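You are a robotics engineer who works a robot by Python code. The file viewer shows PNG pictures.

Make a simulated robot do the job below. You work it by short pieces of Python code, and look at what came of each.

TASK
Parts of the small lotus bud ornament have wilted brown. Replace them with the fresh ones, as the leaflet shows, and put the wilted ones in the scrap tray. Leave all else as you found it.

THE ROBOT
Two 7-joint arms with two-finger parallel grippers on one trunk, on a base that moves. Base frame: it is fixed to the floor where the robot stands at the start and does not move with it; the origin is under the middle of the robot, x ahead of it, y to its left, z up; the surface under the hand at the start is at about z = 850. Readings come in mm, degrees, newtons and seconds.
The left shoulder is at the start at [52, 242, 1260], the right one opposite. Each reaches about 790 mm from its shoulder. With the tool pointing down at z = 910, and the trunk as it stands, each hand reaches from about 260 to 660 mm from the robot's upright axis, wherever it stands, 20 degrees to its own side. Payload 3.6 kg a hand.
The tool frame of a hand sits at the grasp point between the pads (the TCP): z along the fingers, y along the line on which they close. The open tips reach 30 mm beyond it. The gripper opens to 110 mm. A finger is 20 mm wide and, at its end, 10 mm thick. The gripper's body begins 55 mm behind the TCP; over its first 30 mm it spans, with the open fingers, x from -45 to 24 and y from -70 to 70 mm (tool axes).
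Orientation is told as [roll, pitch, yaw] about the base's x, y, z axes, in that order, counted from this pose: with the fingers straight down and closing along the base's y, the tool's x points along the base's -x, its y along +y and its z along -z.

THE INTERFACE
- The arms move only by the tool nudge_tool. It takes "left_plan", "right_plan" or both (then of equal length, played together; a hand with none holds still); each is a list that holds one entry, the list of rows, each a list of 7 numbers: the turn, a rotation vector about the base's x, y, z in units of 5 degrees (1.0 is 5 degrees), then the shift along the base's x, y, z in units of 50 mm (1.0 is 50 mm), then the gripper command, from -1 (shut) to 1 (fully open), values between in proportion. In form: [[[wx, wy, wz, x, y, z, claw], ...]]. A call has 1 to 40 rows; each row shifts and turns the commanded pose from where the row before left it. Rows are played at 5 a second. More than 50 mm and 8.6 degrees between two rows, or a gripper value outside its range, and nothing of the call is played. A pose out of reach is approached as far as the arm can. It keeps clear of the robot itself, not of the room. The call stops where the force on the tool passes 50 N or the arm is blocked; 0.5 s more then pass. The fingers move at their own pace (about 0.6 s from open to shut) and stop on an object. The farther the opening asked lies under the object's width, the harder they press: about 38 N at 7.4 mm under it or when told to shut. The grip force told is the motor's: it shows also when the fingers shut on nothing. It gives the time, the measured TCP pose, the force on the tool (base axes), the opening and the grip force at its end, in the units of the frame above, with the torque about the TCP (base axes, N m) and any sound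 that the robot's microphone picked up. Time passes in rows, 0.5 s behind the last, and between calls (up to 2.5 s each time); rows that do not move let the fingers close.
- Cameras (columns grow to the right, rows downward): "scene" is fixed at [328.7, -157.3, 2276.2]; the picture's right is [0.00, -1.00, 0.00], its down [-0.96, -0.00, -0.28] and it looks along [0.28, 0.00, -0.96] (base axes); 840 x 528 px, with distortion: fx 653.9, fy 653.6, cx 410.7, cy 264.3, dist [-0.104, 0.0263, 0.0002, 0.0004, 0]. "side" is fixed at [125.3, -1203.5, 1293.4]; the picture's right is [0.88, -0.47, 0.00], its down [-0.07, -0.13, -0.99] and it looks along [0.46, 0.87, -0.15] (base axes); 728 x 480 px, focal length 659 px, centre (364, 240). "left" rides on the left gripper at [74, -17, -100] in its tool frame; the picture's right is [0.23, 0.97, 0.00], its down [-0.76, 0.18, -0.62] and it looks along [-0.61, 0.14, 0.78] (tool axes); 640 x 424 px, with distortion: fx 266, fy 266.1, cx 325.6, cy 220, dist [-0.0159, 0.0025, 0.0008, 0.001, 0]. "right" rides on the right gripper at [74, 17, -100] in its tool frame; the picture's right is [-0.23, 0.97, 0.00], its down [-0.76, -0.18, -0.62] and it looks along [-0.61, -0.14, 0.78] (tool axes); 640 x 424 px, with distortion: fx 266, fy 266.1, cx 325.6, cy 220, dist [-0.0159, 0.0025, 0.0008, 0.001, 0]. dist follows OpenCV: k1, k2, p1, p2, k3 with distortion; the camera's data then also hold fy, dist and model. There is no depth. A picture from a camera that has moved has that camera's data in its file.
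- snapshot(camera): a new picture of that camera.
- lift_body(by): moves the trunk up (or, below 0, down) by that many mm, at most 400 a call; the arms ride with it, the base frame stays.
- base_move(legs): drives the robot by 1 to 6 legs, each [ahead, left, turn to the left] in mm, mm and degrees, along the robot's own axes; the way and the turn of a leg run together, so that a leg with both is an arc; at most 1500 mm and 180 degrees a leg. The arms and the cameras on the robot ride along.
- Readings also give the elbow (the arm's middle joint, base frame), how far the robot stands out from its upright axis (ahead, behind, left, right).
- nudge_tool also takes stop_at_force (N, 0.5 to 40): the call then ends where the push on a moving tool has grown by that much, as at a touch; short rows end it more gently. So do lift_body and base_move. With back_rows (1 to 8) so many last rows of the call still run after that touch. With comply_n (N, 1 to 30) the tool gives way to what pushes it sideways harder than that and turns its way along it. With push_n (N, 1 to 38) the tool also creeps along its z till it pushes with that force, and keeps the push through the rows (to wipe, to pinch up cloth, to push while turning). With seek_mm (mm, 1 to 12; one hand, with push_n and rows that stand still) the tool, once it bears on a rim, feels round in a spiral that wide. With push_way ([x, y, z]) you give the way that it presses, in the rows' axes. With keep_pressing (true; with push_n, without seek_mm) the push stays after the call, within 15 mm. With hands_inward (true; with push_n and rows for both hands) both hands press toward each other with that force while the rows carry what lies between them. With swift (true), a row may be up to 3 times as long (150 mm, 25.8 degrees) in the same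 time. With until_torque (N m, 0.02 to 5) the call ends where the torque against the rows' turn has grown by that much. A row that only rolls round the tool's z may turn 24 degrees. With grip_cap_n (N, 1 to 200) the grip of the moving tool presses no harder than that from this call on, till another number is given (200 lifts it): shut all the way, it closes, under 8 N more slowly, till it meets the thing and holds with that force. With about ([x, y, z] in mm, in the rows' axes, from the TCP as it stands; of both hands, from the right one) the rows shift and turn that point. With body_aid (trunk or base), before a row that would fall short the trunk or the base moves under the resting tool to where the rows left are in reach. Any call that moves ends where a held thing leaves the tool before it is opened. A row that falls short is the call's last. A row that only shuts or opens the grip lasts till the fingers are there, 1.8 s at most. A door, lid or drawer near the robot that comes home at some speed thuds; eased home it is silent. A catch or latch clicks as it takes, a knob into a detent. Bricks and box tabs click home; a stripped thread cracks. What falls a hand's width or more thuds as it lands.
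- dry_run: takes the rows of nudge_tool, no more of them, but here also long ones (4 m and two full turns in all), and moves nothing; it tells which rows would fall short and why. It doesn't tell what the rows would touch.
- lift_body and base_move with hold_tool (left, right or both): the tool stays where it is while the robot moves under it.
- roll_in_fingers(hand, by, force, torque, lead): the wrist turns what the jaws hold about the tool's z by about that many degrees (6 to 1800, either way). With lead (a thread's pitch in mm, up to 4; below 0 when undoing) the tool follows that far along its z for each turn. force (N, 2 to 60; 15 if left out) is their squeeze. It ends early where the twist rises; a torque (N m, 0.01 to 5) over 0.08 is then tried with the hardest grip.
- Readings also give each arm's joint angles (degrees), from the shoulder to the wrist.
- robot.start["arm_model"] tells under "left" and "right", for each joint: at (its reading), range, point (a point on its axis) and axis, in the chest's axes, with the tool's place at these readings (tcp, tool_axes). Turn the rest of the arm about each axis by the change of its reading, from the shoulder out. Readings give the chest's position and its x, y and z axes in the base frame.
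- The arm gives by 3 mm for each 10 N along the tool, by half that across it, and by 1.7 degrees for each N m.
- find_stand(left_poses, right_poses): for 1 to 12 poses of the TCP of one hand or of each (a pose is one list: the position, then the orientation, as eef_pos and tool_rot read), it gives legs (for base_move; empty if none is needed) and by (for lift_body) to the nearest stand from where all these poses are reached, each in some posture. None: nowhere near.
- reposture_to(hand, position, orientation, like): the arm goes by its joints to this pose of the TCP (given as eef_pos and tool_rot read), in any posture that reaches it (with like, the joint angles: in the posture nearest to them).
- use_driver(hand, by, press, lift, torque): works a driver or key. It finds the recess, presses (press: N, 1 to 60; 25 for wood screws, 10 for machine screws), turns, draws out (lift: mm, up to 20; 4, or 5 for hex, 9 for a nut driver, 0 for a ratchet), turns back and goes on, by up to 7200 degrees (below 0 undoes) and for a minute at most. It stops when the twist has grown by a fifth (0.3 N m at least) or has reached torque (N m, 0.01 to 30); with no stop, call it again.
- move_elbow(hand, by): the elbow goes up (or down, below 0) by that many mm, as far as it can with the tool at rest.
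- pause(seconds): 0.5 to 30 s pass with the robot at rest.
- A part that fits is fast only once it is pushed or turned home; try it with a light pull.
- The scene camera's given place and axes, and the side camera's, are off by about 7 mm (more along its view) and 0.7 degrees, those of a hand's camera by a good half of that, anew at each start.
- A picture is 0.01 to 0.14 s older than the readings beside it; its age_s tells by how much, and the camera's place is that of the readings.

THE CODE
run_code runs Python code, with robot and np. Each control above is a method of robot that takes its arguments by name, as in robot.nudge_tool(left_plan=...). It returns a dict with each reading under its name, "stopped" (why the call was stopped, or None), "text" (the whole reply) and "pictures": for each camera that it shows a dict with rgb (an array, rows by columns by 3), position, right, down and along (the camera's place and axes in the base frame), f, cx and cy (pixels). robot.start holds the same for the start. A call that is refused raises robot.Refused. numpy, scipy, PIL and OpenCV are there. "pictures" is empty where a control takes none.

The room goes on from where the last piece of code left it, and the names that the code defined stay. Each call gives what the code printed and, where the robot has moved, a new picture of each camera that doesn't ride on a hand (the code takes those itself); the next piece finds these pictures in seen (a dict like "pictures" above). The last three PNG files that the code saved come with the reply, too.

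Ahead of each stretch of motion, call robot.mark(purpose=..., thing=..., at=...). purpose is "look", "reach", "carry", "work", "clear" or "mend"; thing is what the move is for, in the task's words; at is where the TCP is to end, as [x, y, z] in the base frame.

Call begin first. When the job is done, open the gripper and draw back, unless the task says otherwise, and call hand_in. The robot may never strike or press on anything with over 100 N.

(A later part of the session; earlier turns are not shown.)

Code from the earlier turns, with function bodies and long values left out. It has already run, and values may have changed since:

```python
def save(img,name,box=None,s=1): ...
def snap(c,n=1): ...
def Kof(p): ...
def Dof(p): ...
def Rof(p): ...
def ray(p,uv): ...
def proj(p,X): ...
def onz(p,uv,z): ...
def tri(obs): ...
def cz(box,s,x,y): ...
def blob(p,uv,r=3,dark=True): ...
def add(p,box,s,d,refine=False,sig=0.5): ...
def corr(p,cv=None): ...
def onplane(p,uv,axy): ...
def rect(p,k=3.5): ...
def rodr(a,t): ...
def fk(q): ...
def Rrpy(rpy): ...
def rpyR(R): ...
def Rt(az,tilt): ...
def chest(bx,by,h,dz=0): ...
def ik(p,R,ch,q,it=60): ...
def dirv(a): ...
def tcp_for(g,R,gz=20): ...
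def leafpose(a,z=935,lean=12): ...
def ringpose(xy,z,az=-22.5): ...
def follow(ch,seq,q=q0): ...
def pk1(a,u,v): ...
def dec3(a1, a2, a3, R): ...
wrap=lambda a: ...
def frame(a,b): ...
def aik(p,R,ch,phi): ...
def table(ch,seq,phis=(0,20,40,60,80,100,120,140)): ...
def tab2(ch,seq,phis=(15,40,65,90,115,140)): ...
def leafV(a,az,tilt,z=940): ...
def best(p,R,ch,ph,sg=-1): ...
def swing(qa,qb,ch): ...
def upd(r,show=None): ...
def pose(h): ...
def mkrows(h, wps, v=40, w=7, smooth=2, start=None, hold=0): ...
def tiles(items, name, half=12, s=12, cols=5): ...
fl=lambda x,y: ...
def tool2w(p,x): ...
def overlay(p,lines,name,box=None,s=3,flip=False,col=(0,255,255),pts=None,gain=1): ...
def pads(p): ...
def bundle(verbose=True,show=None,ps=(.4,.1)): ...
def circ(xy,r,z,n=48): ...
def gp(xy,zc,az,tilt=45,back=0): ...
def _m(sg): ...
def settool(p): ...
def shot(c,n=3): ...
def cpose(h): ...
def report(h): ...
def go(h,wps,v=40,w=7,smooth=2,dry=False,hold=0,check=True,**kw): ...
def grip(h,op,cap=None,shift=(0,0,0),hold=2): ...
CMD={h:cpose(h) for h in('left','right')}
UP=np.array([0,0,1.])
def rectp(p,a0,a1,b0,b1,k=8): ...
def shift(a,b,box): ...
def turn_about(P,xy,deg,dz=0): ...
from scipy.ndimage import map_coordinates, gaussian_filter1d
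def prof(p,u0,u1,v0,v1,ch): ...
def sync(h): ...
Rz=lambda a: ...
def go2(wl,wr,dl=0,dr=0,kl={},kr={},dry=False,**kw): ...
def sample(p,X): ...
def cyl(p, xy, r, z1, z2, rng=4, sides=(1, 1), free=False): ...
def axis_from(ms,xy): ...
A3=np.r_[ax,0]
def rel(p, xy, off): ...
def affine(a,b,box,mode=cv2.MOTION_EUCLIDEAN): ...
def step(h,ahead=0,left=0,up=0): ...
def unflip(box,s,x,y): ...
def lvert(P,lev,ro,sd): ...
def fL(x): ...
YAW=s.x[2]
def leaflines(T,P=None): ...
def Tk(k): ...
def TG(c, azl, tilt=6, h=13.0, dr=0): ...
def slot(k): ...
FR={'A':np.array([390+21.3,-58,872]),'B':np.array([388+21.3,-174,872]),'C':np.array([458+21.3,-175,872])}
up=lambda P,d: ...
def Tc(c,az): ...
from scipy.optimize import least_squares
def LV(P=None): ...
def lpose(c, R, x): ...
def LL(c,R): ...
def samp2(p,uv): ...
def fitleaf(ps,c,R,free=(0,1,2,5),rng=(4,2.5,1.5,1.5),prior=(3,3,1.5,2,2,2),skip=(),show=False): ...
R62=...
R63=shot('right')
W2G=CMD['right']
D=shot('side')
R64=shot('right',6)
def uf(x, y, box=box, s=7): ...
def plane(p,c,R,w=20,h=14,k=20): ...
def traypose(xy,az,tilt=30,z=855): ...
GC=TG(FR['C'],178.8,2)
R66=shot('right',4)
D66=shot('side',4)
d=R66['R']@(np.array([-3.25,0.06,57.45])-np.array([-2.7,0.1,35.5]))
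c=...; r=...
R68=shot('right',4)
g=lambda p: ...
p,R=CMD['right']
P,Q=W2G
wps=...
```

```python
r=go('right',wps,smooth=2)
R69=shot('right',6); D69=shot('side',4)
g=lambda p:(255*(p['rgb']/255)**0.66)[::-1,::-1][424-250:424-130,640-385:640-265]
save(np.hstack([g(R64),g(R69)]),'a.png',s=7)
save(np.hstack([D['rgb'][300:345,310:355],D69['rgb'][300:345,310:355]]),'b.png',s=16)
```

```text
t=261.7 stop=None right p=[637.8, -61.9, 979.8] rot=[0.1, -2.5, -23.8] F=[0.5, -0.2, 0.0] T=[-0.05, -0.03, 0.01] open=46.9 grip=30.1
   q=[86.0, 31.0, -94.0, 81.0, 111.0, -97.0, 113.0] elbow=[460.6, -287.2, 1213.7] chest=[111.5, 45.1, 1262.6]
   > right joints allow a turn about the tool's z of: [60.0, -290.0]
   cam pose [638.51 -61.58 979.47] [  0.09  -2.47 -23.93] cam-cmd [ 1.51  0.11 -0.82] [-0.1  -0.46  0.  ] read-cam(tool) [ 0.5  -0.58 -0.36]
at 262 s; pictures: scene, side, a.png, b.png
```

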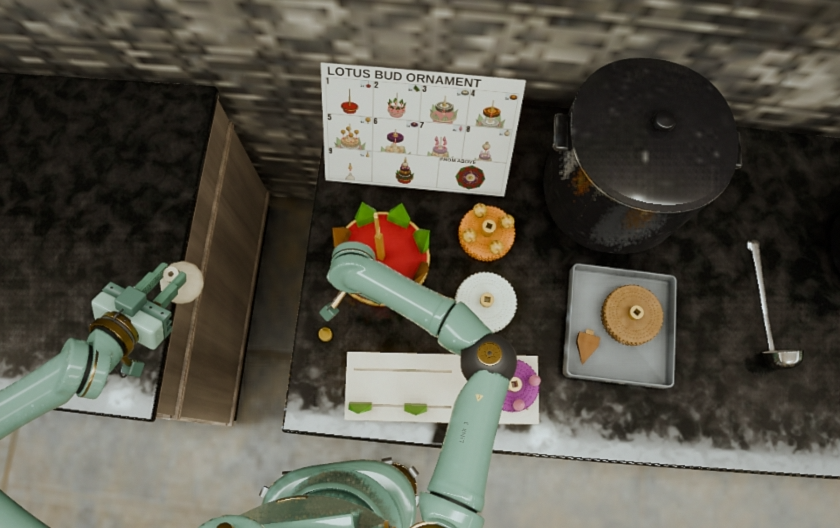

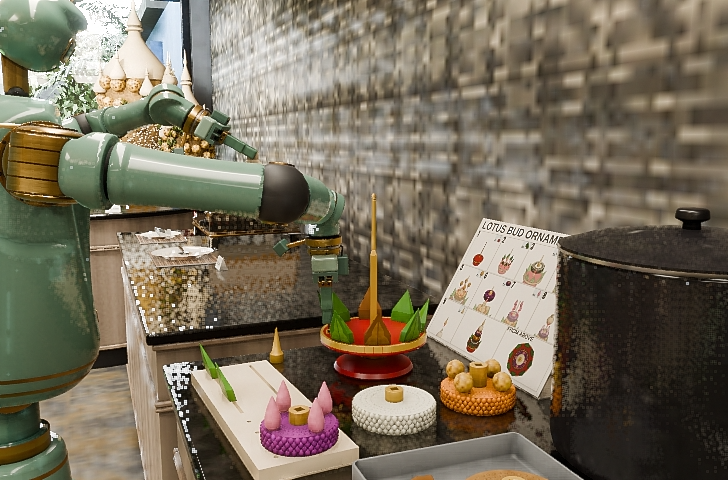

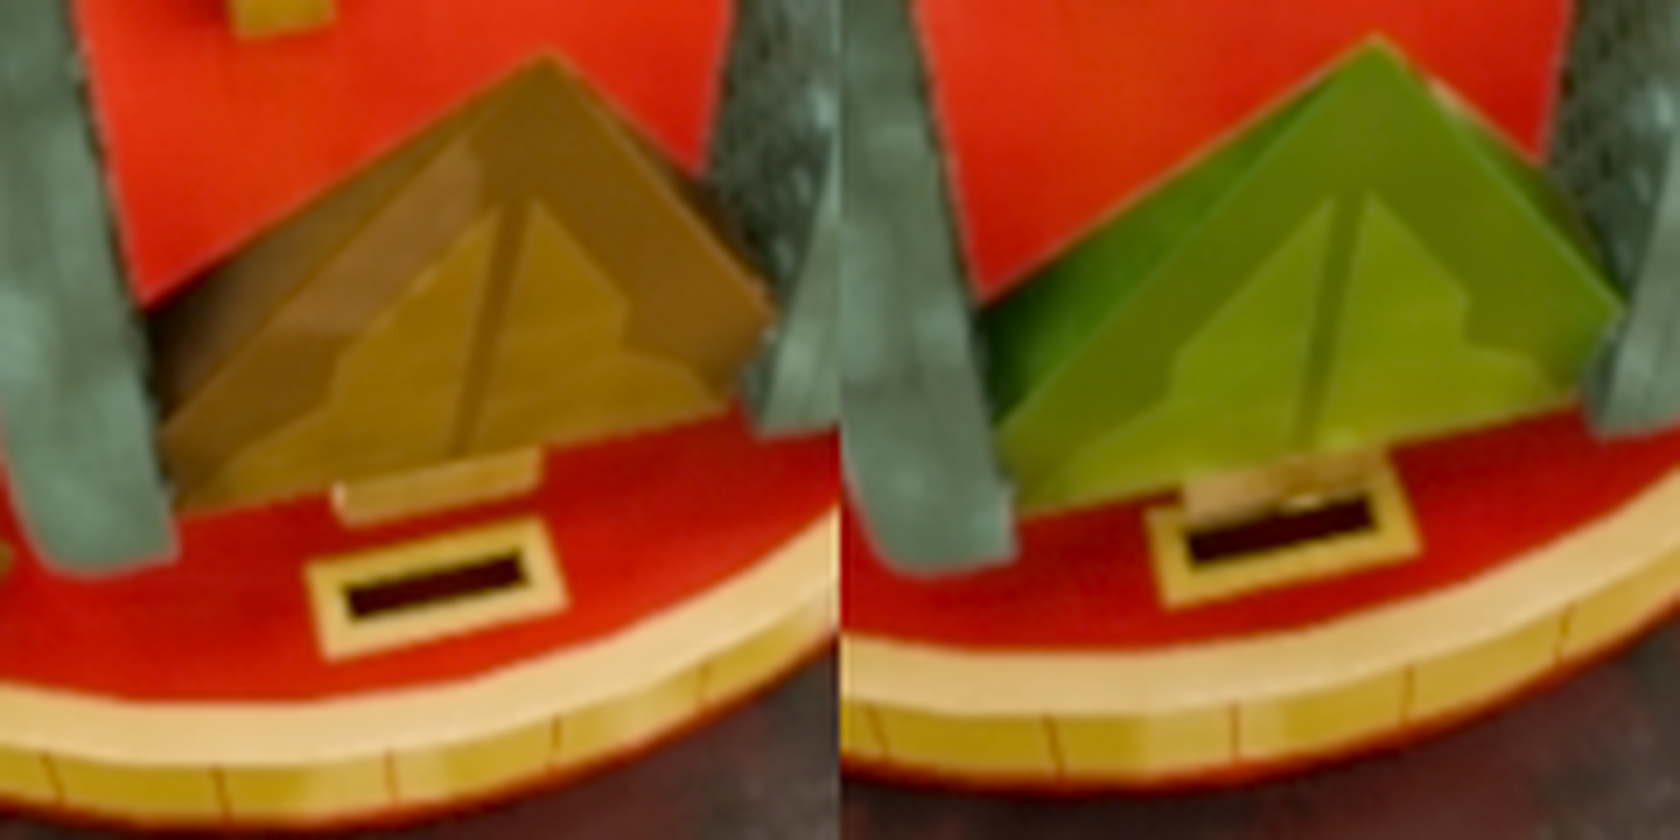

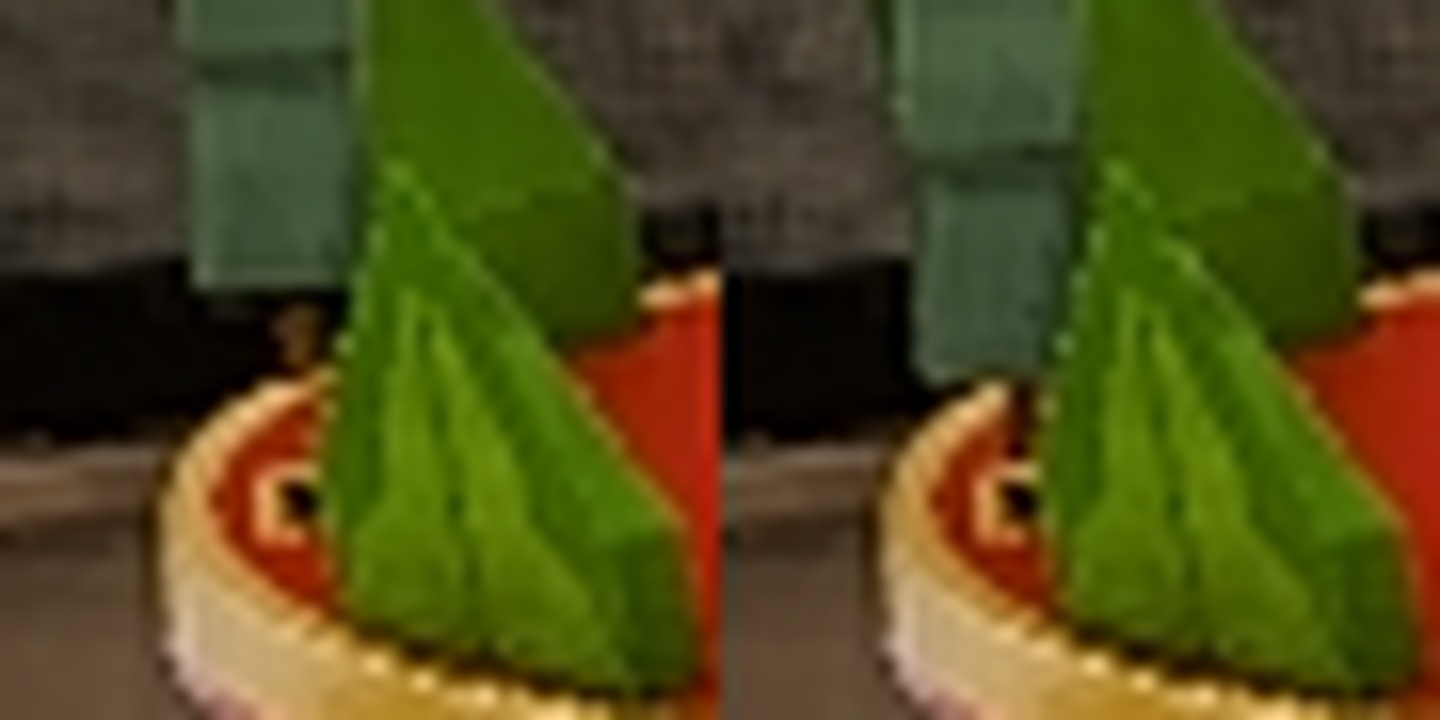

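```python
def slotfit(p,k,z=924.5,show=None):
    c=np.r_[slot(k)[:2],z]+0.8*dirv(YAW+45*k); Q=Rz(YAW+45*k)
    a=np.arange(-18,18,0.05); b=np.arange(-10,10,0.05)
    I=sample(p,c+b[:,None,None]*Q[:,0]+a[None,:,None]*Q[:,1]); G=I[...,1]
    def edge(prof,s,lo,hi,sg):
        d=sg*gaussian_filter1d(prof,6,order=1); m=(s>lo)&(s<hi); return s[m][d[m].argmax()]
    lat=G[(b>2.2)&(b<4.2)].mean(0); l1,l2=edge(lat,a,-16,-9,1),edge(lat,a,9,16,-1); lc=(l1+l2)/2
    ro=[edge(G[:,(a>lc+u)&(a<lc+v)].mean(1),b,2.5,9,-1) for u,v in((-10,-3),(-3,3),(3,10))]
    rh=edge(G[:,abs(a-lc)<7].mean(1),b,ro[1]-5,ro[1]-1.5,1)
    print('slot lat',round(l1,2),round(l2,2),'outer',np.round(ro,2),'hole outer',round(rh,2))
    return c+Q[:,1]*lc+Q[:,0]*(np.mean(ro)-5.4)
def ontool(p,uv,zt):
    o,d=ray(corr(p),uv); o=p['R'].T@(o-p['tcp']); d=p['R'].T@d; return o+d*(zt-o[2])/d[2]
bx=(640-385,424-250,0,0)
for p,pts,zt in((R64,[(345,523),(536,485)],48.5),(R69,[(353,520),(540,483)],47.5)):
    s=slotfit(p,4); T=np.array([ontool(p,uf(*a,box=bx),zt) for a in pts]); W=p['tcp']+T@p['R'].T
    print(' slot in tool',p['R'].T@(s-p['tcp']),'tab edge in tool',T.mean(0),np.linalg.norm(T[0]-T[1]),'tab edge - slot (rad,lat,up)',Rz(YAW+180).T@(W.mean(0)-s))
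c,Q=fitleaf(R69,slot(4)+21*UP,Rz(YAW+180),free=(0,1,2,3,4,5))
c,Q=fitleaf(R64,slot(4)+30*UP,Rz(YAW+180),free=(0,1,2,3,4,5))
g=lambda p:(255*(p['rgb']/255)**0.66)[::-1,::-1][228:272,292:346]
save(np.hstack([g(R64),g(R69)]),'a.png',s=16)
```

```text
slot lat -13.15 11.1 outer [5.95 5.9  5.85] hole outer 2.8
 slot in tool [-0.51  0.25 64.86] tab edge in tool [-0.21 -0.12 48.5 ] 18.012901031632417 tab edge - slot (rad,lat,up) [ 0.9   0.35 16.34]
slot lat -12.65 11.75 outer [5.4 5.3 5.4] hole outer 2.25
 slot in tool [-1.08 -0.35 55.06] tab edge in tool [ 0.21 -0.57 47.5 ] 17.538354274609308 tab edge - slot (rad,lat,up) [1.62 0.24 7.5 ]
fit [ 2.07 -1.03  2.06 -0.4   0.71  0.22] grow 0.49 n 110 med 0.14
   in tool [-0.77  0.27 32.17] rot [-0.31  1.76 -0.22]
fit [ 1.38 -1.18  1.17 -1.15  0.35 -0.08] grow 0.52 n 104 med 0.16
   in tool [-1.56  0.37 33.91] rot [-1.2   1.74  0.07]
at 262 s; pictures: a.png
```

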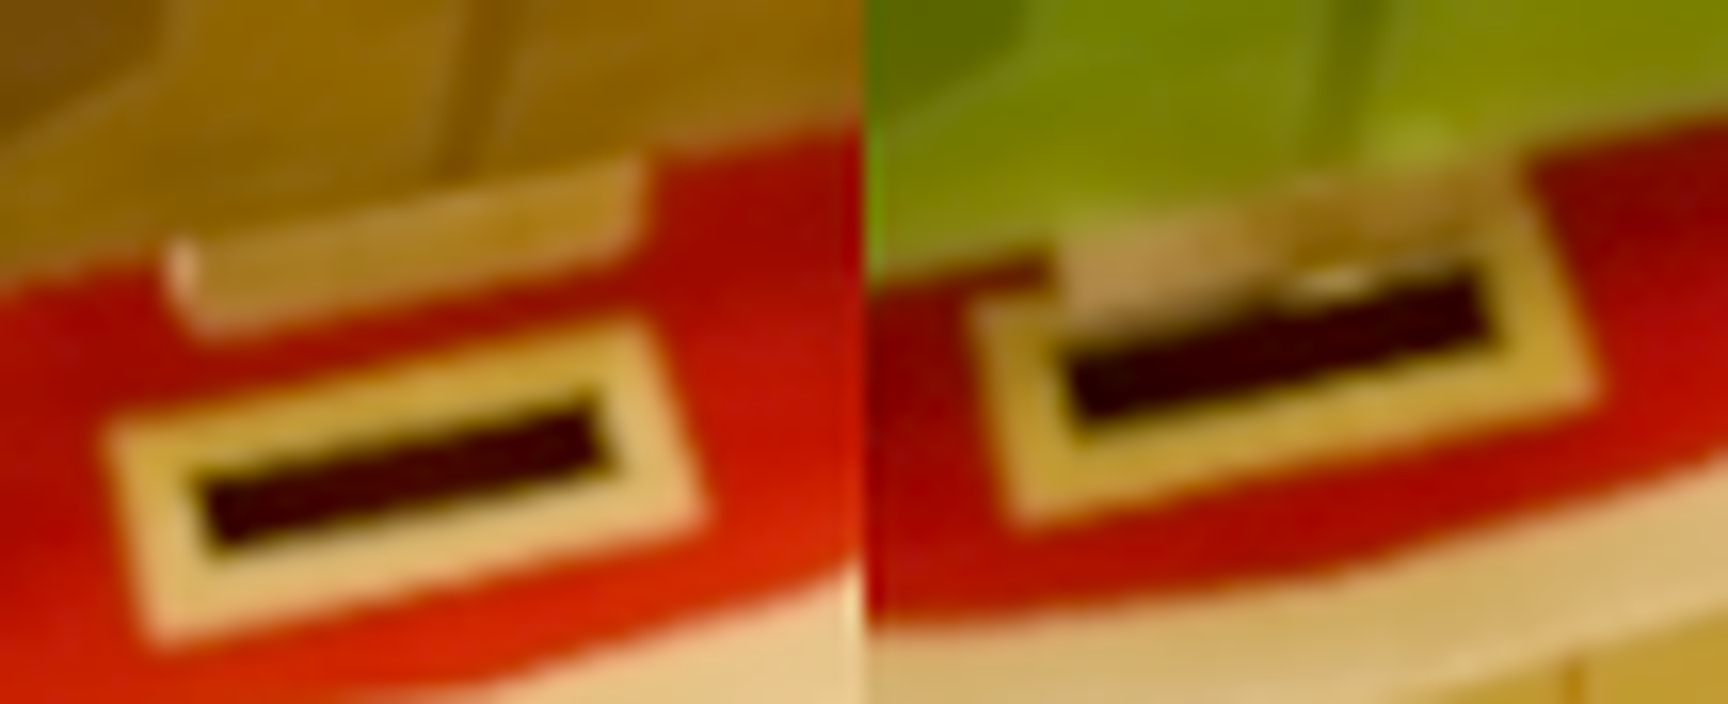

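```python
p,R=CMD['right']; Qs=Rz(YAW+180)
p1=p+Qs@np.array([-0.1,-0.2,-5])
robot.mark(purpose='work',thing='fresh leaf',at=(p1-17*UP).tolist())
r=go('right',[(p1,R,None,3),(p1-21*UP,R,None,2)],smooth=0,stop_at_force=9)
R70=shot('right',4)
g=lambda p:(255*(p['rgb']/255)**0.66)[::-1,::-1][424-250:424-130,640-385:640-265]
save(np.hstack([g(R63),g(R70)]),'a.png',s=7)
print(W2G[0],CMD['right'][0])
```

```text
t=265.1 stop=stopped in row 13 (right hand): the force on the tool changed by as much as was asked; the commanded pose now lies on the row's line, as far along as the tool got right p=[639.3, -60.9, 956.8] rot=[-0.1, -2.1, -23.8] F=[-1.4, -1.9, 1.9] T=[0.0, 0.03, 0.05] open=46.9 grip=29.5
   q=[84.0, 30.0, -94.0, 79.0, 109.0, -95.0, 111.0] elbow=[459.9, -281.1, 1204.9] chest=[111.0, 44.9, 1262.6]
   > right joints allow a turn about the tool's z of: [60.0, -290.0]
   > stopped in row 13 (right hand): the force on the tool changed by as much as was asked; the commanded pose now lies on the row's line, as far along as the tool got
   cam pose [638.45 -60.36 957.09] [ -0.12  -2.14 -23.81] cam-cmd [0. 0. 0.] [0. 0. 0.] read-cam(tool) [-0.98 -0.15  0.33]
[637.   -61.69 960.29] [638.45 -60.36 957.09]
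at 265 s; pictures: scene, side, a.png
```

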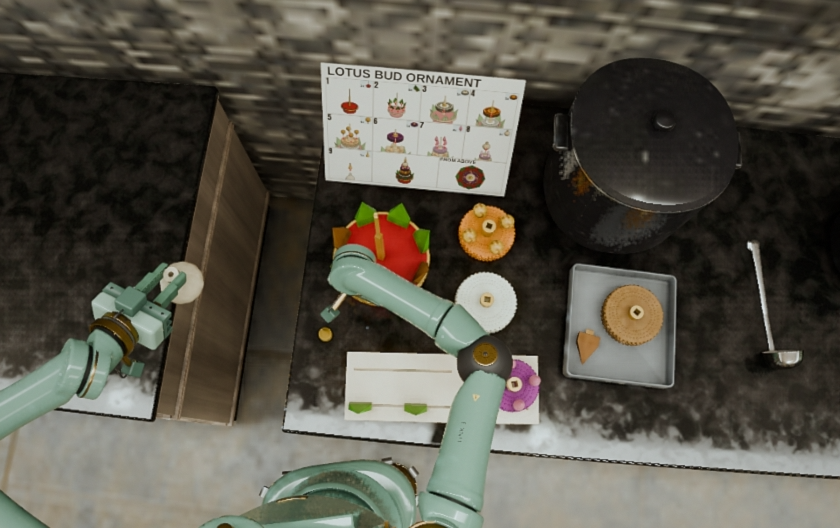

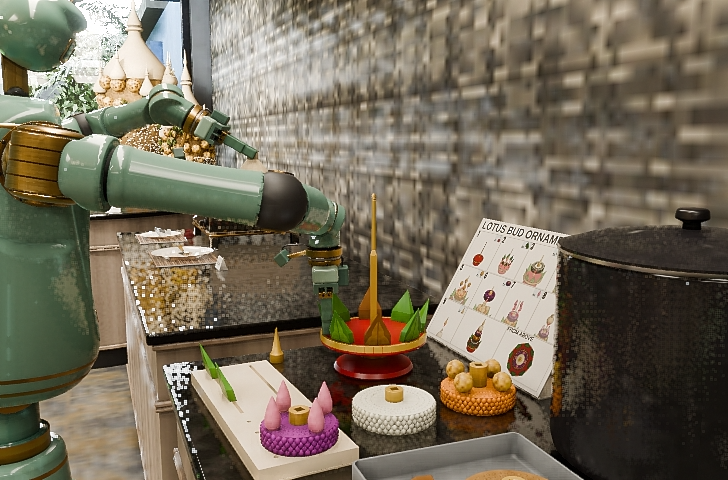

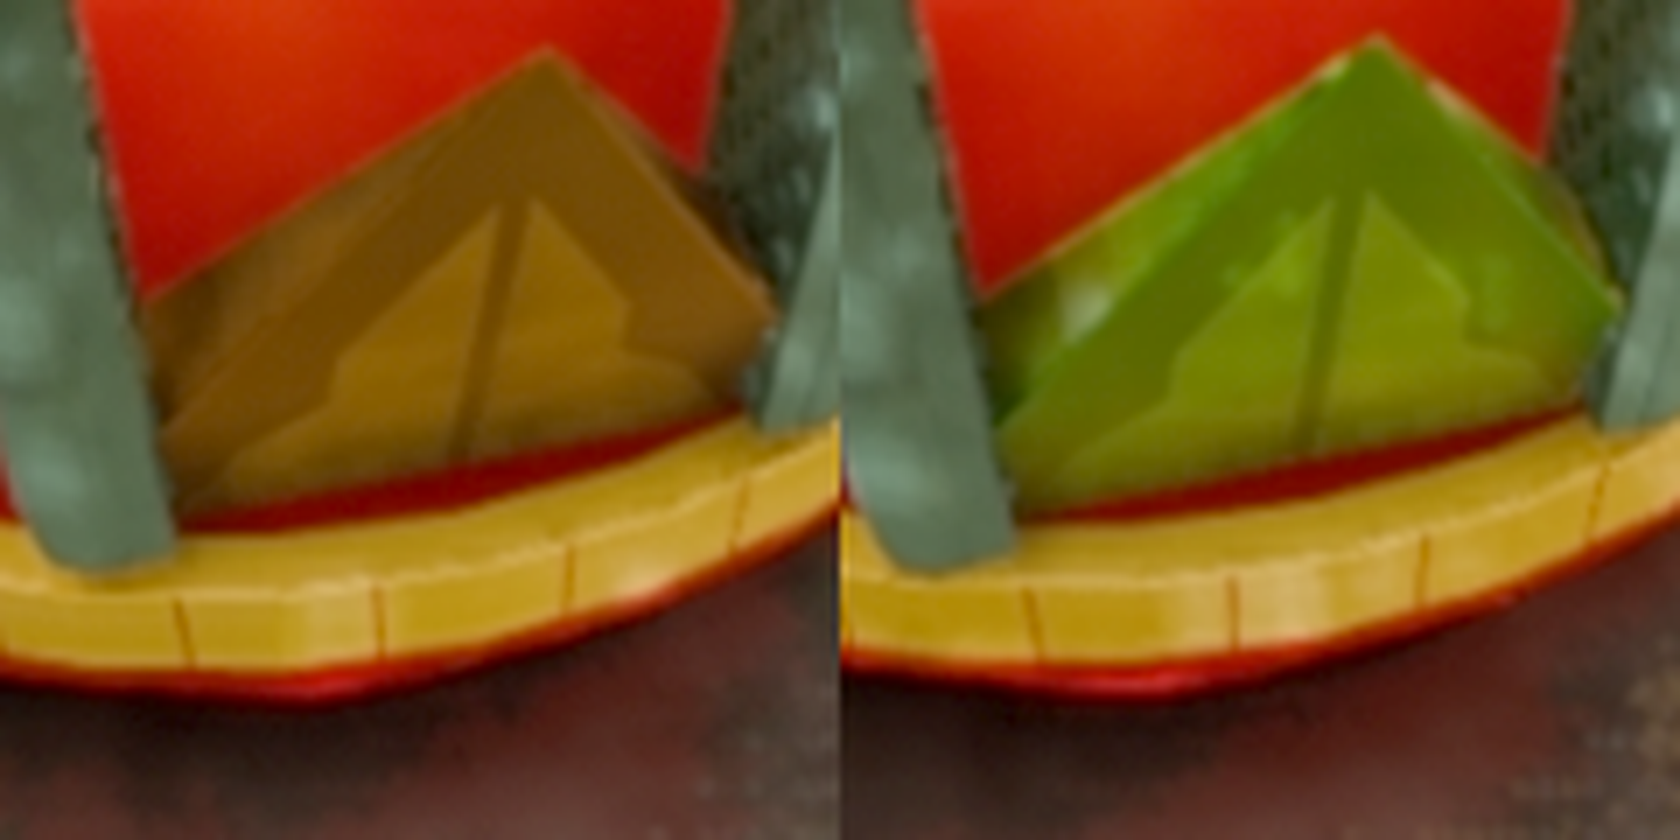

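```python
sync('right'); p,R=CMD['right']; W2S=CMD['right']
r=go('right',[(p+3*UP,R)],v=0.75,smooth=0,stop_at_force=2.5,hold=0)
R71=shot('right',4)
save(np.hstack([g(R70),g(R71)]),'a.png',s=7)
```

```text
t=266.4 stop=None right p=[639.3, -61.3, 959.3] rot=[-0.2, -2.1, -23.8] F=[0.3, -0.7, -0.4] T=[0.01, 0.01, -0.02] open=46.9 grip=29.5
   q=[84.0, 30.0, -94.0, 79.0, 109.0, -95.0, 111.0] elbow=[458.8, -283.0, 1204.0] chest=[111.5, 45.0, 1262.6]
   > right joints allow a turn about the tool's z of: [60.0, -290.0]
   cam pose [638.49 -60.84 958.91] [ -0.1   -2.16 -23.8 ] cam-cmd [-0.38 -0.21 -1.04] [-0.01 -0.04 -0.  ] read-cam(tool) [-0.94 -0.09 -0.36]
at 266 s; pictures: scene, side, a.png
```

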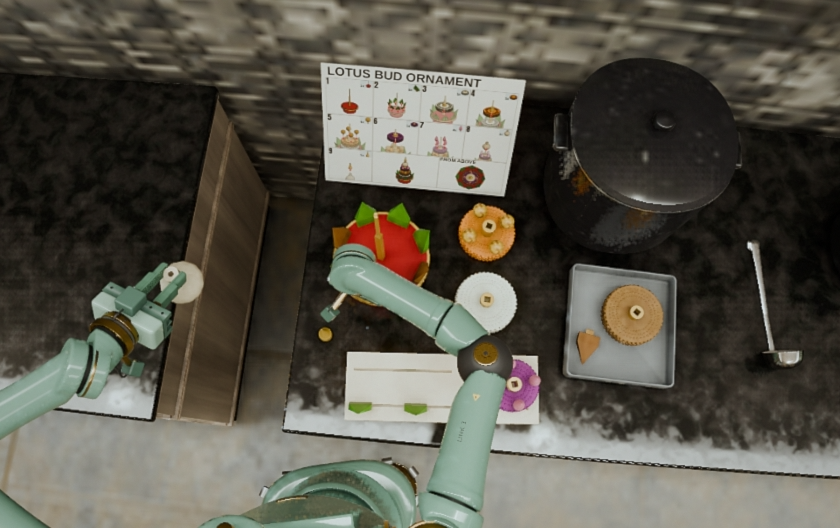

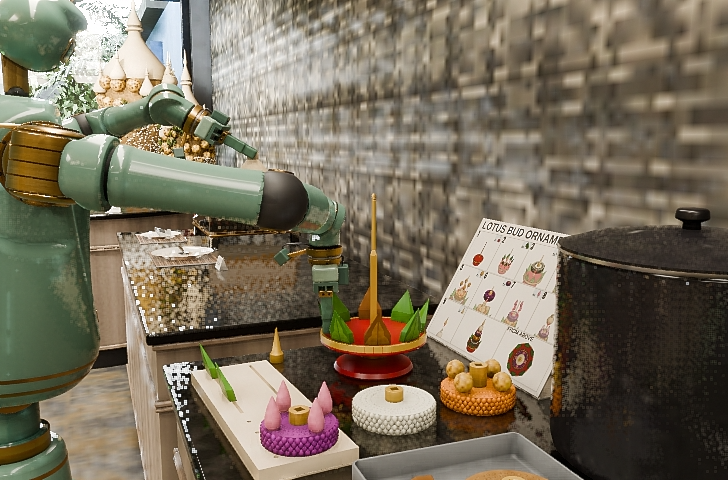

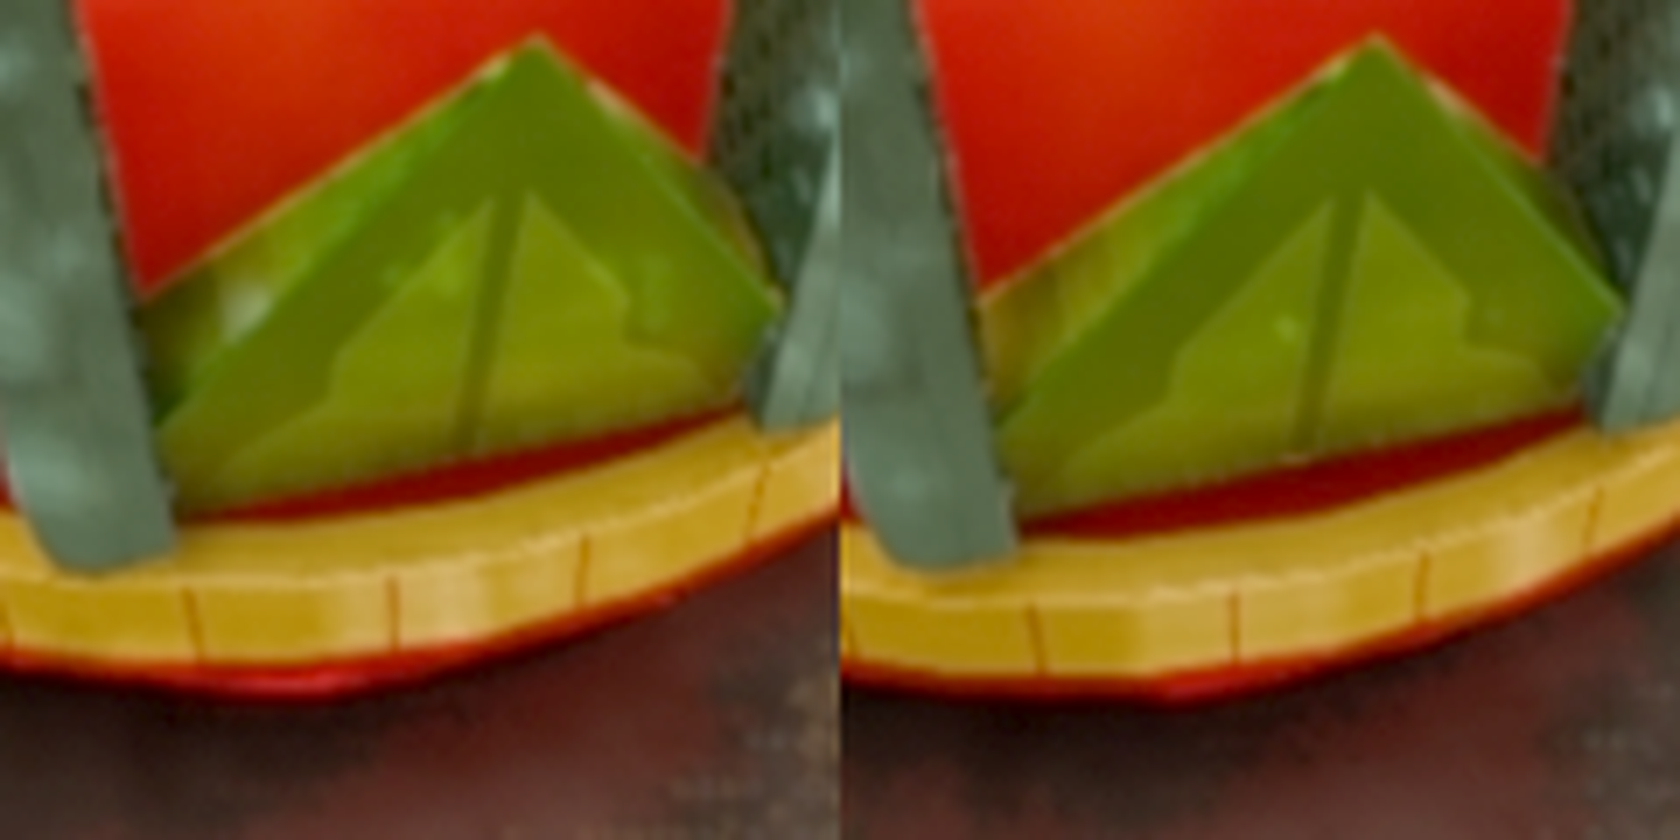

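```python
p,R=CMD['right']
r=go('right',[(p-9*UP,R)],v=1.3,smooth=0,stop_at_force=14)
R72=shot('right',4)
save(np.hstack([g(R70),g(R72)]),'a.png',s=7)
```

```text
t=268.6 stop=stopped in row 7 (right hand): the force on the tool changed by as much as was asked; the commanded pose now lies on the row's line, as far along as the tool got right p=[639.4, -61.2, 957.9] rot=[-0.3, -2.2, -23.8] F=[0.1, -2.0, 2.5] T=[0.0, 0.01, 0.0] open=46.9 grip=29.2
   q=[84.0, 30.0, -94.0, 79.0, 108.0, -95.0, 111.0] elbow=[459.9, -280.8, 1205.7] chest=[110.3, 45.6, 1261.9]
   > right joints allow a turn about the tool's z of: [60.0, -290.0]
   > stopped in row 7 (right hand): the force on the tool changed by as much as was asked; the commanded pose now lies on the row's line, as far along as the tool got
   cam pose [638.99 -62.22 956.36] [ -0.13  -2.26 -23.86] cam-cmd [0. 0. 0.] [0. 0. 0.] read-cam(tool) [-0.03  1.1  -1.55]
at 269 s; pictures: scene, side, a.png
```

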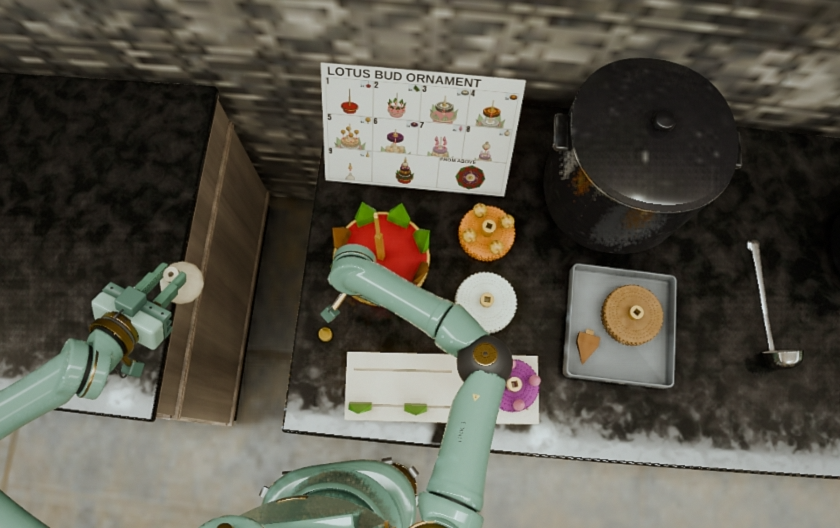

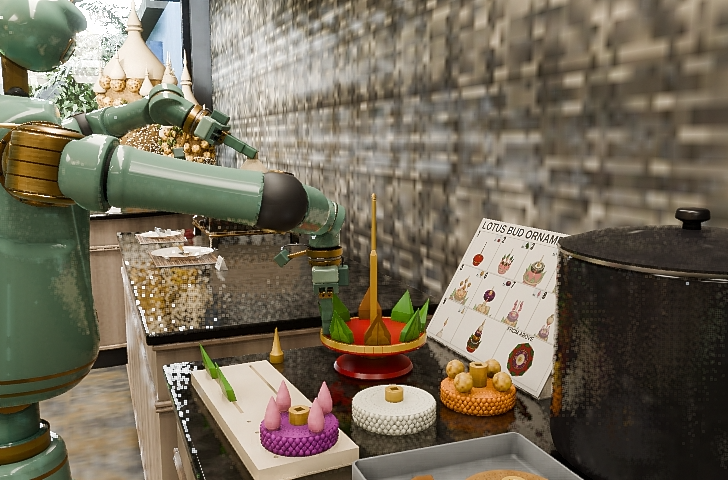

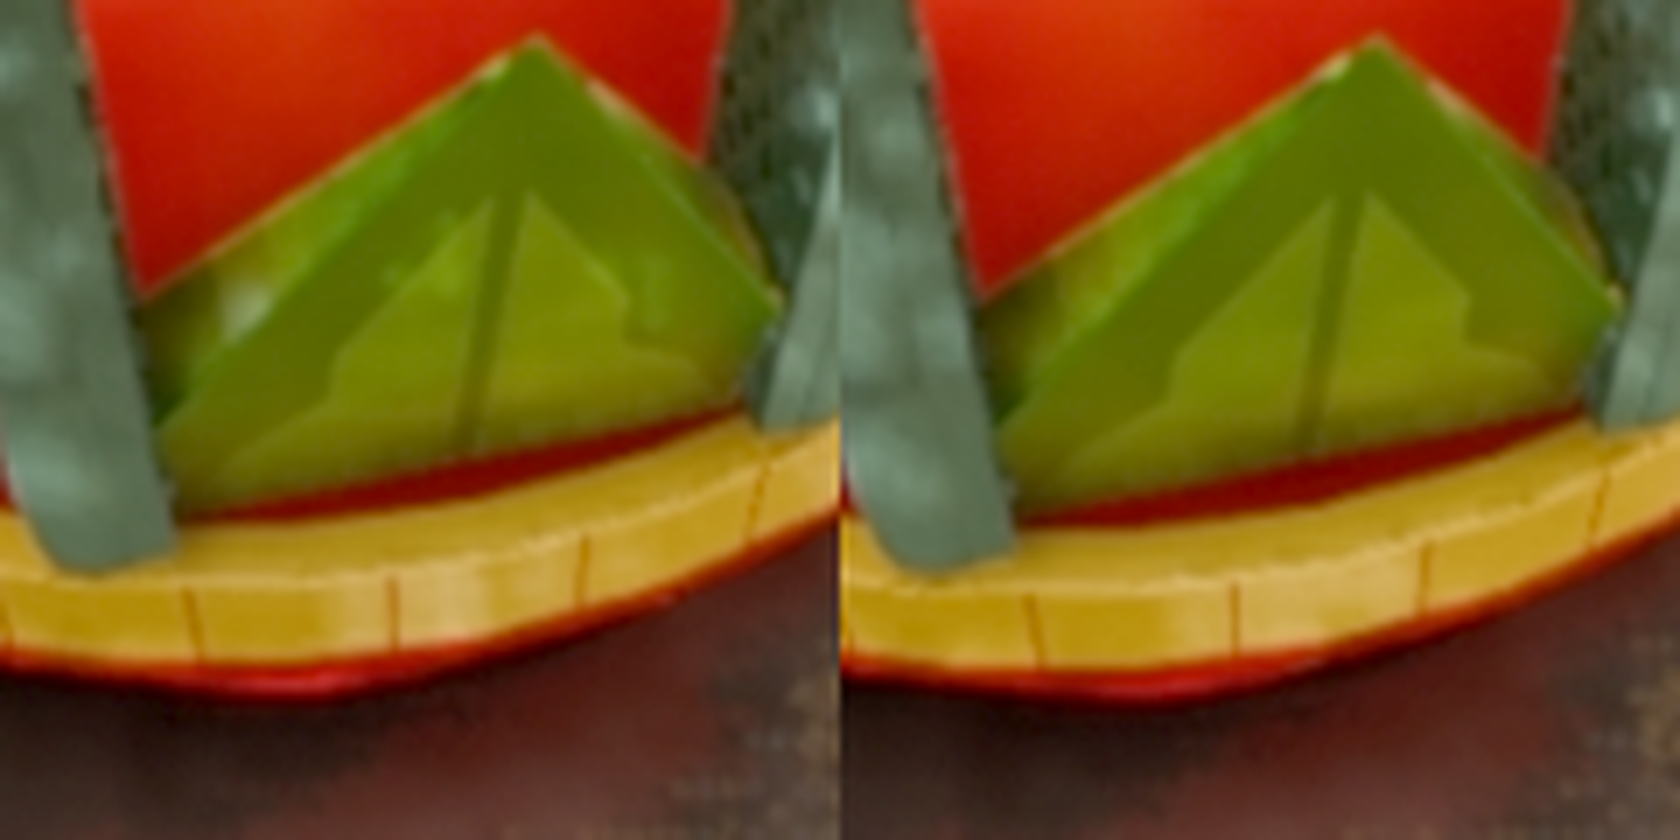

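```python
sync('right'); p,R=CMD['right']
robot.mark(purpose='clear',thing='fresh leaf',at=(p+70*UP).tolist())
grip('right',55,hold=0)
G3=TG(slot(6)+0.6*dirv(YAW+270),YAW+270,2)
robot.mark(purpose='reach',thing='wilted leaf',at=G3[0].tolist())
def arc(a,r,z,t=2): return np.r_[A3[:2],z]+r*dirv(a),Rt(a-180,t)
wps=[(p+45*UP,R,56,20),(*arc(157,97,1034),56,25)]+[(*arc(a,102,1042),56) for a in (175,200,225)]+[(*arc(245,96,1034),56),(G3[0]+50*UP,G3[1],56,20),(G3[0]+20*UP,G3[1],56,18)]
r=go('right',wps,w=8)
R73=shot('right',4)
c,Q=fitleaf(R73,slot(6),Rz(YAW+270),free=(0,1,2,3,4,5))
overlay(R73,LL(c,Q)+pads(R73),'a.png',(245,110,405,250),7,flip=True,gain=1.4)
S=shot('scene'); overlay(S,[l for k in range(8) for l in leaflines(Tk(k))],'b.png',(320,190,445,315),8)
```

```text
t=269.1 stop=None right p=[639.3, -60.3, 957.0] rot=[-0.3, -2.2, -23.8] F=[-0.1, 0.4, -0.1] T=[0.03, 0.0, -0.02] open=54.8 grip=0.1
   q=[84.0, 30.0, -94.0, 79.0, 108.0, -95.0, 111.0] elbow=[460.9, -281.9, 1205.9] chest=[110.7, 45.8, 1262.0]
   > right joints allow a turn about the tool's z of: [60.0, -290.0]
   cam pose [638.47 -61.9  955.77] [ -0.15  -2.2  -23.85] cam-cmd [-0.72 -0.19 -1.36] [ 0.07  0.01 -0.01] read-cam(tool) [-0.16  1.79 -1.23]
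t=273.4 stop=None right p=[685.5, -181.9, 977.8] rot=[0.3, -2.1, 65.9] F=[0.5, 0.0, 0.3] T=[0.0, -0.02, -0.04] open=54.8 grip=0.0
   q=[76.0, 40.0, -74.0, 69.0, 110.0, -104.0, 3.0] elbow=[430.3, -333.9, 1184.3] chest=[110.7, 45.6, 1262.0]
   > right joints allow a turn about the tool's z of: [170.0, -180.0]
   cam pose [ 684.57 -182.69  978.06] [ 0.35 -2.   65.88] cam-cmd [-0.4   2.06 -1.23] [ 0.14  0.32 -0.19] read-cam(tool) [-1.09 -0.52  0.3 ]
fit [-1.29 -2.24  0.49  0.66  2.34 -0.25] grow 0.1 n 63 med 0.1
   in tool [-2.54  0.73 53.39] rot [ 1.01 -0.34  0.04]
at 273 s; pictures: scene, side, a.png, b.png
```

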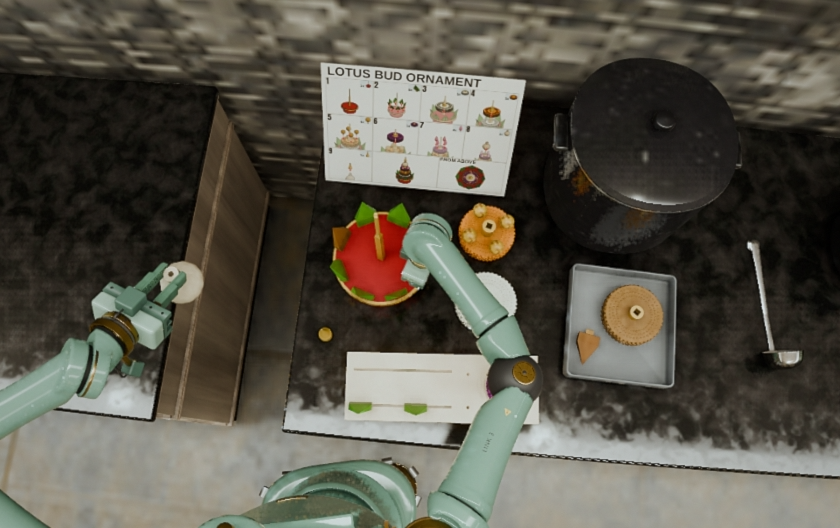

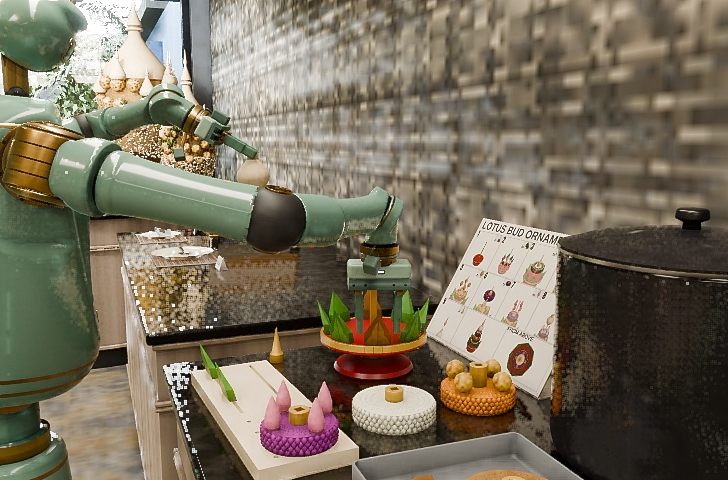

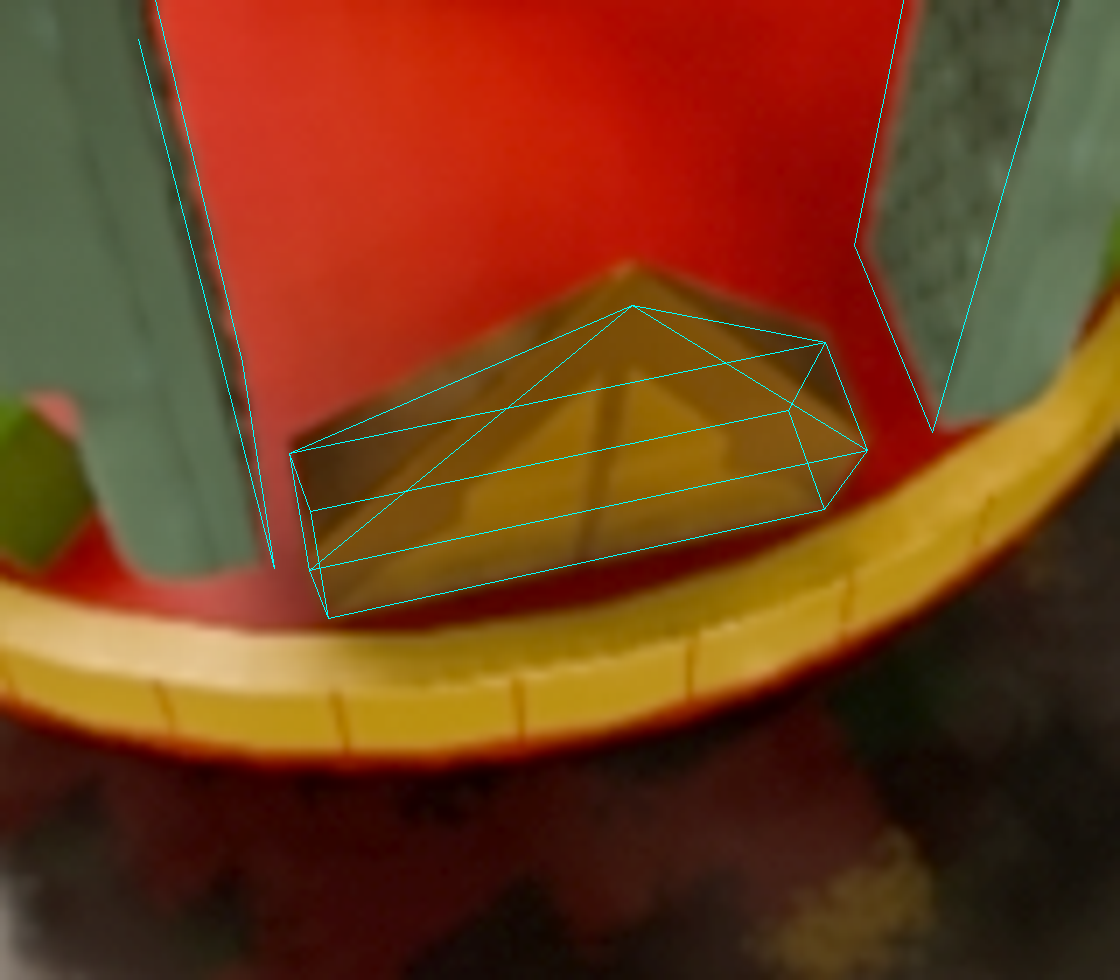

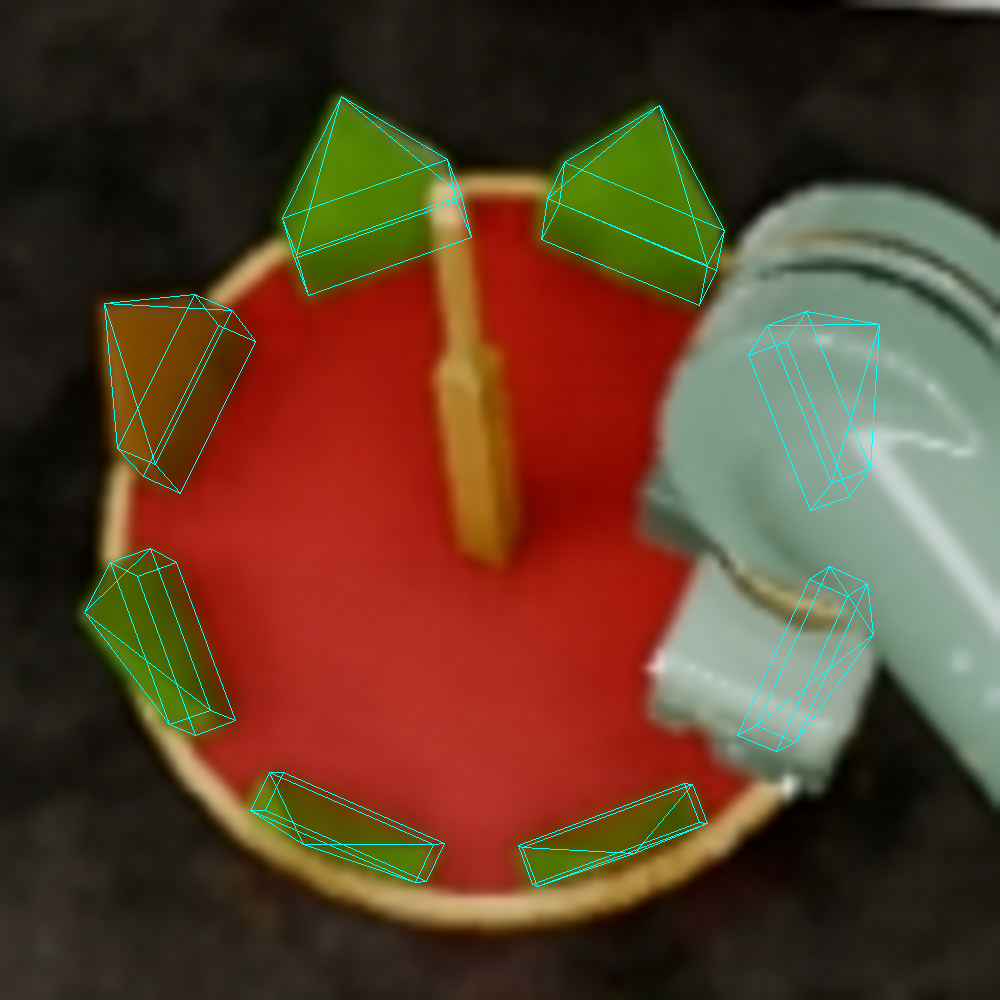

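```python
c,Q=fitleaf(R73,slot(6)+Rz(YAW+270)@np.array([-1.5,-2,0]),Rz(YAW+270),free=(0,1,2,3,4,5),rng=(7,4,2.5,1.5,1.5))
overlay(R73,LL(c,Q)+pads(R73),'a.png',(245,110,405,250),7,flip=True,gain=1.4)
c73,Q73=c,Q
```

```text
fit [ 1.21 -0.69 -2.34 -1.88 -1.99 -6.47] grow -0.09 n 67 med 0.23
   in tool [-1.45  1.16 56.19] rot [-1.42  3.97  6.31]
at 273 s; pictures: a.png
```

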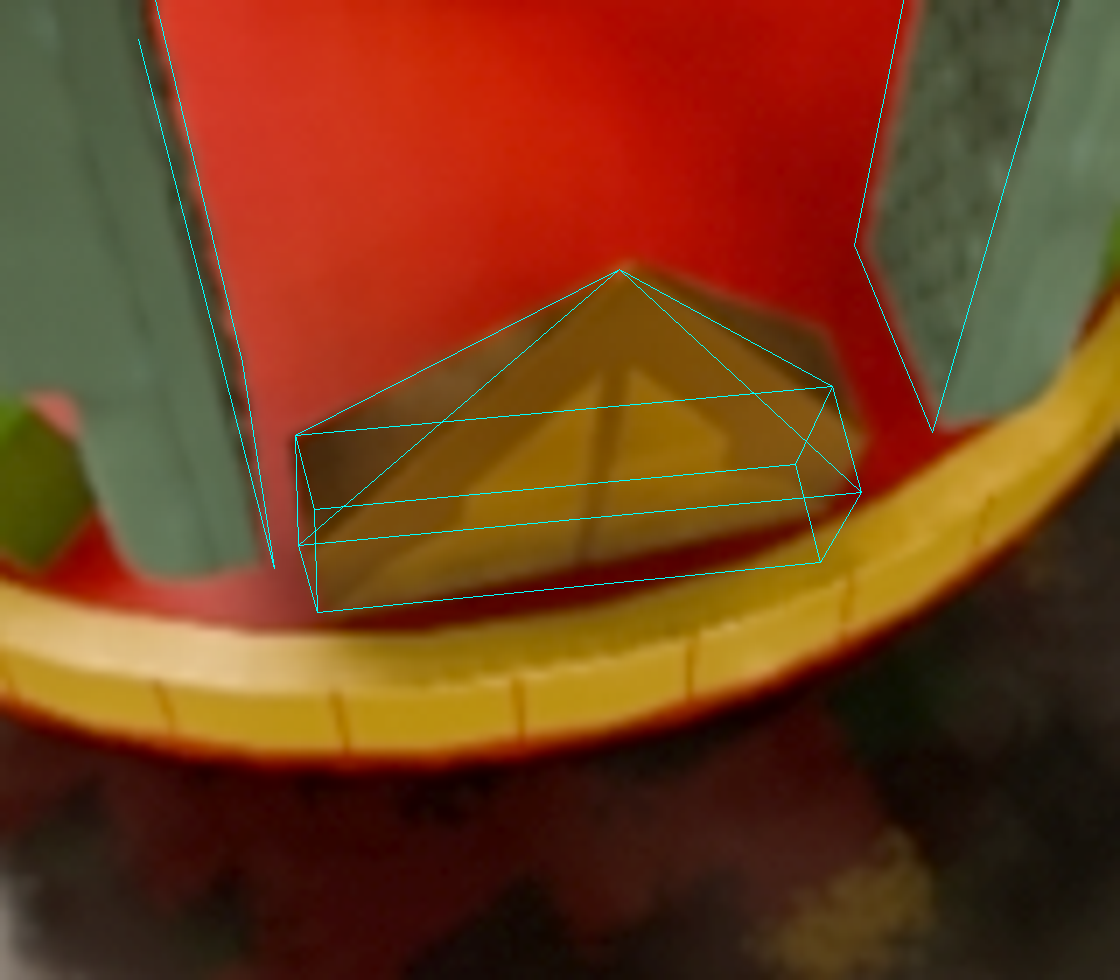

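```python
def initleaf(p,c,R,pts,free=(0,1,2)):
    V=LV(); q=corr(p); free=list(free)
    def res(y):
        x=np.zeros(6); x[free]=y; c2,R2=lpose(c,R,x)
        return np.r_[np.concatenate([proj(q,c2+R2@V[i])[0]-uv for i,uv in pts]),0.1*y]
    s=least_squares(res,np.zeros(len(free))); x=np.zeros(6); x[free]=s.x; print('init',np.round(x,2),np.round(s.fun,1)); return lpose(c,R,x)
b73=(640-405,424-250,0,0)
c,Q=initleaf(R73,slot(6),Rz(YAW+270),[(8,uf(632,262,b73)),(3,uf(328,616,b73)),(2,uf(824,508,b73)),(5,uf(290,440,b73)),(4,uf(824,330,b73))])
c73,Q73=fitleaf(R73,c,Q,free=(0,1,2,3,4,5),rng=(2,1.5,1.5))
overlay(R73,LL(c73,Q73)+pads(R73),'a.png',(245,110,405,250),7,flip=True,gain=1.4)
```

```text
init [-1.45 -2.26  0.52  0.    0.    0.  ] [-0.3  0.5  0.1  0.2  0.2  0.1  0.  -0.4  0.1 -0.6 -0.1 -0.2  0.1]
fit [-0.67  0.01 -1.06 -0.1   0.34 -0.17] grow 0.59 n 92 med 0.11
   in tool [-3.34  0.74 54.45] rot [ 0.24  1.67 -0.03]
at 273 s; pictures: a.png
```

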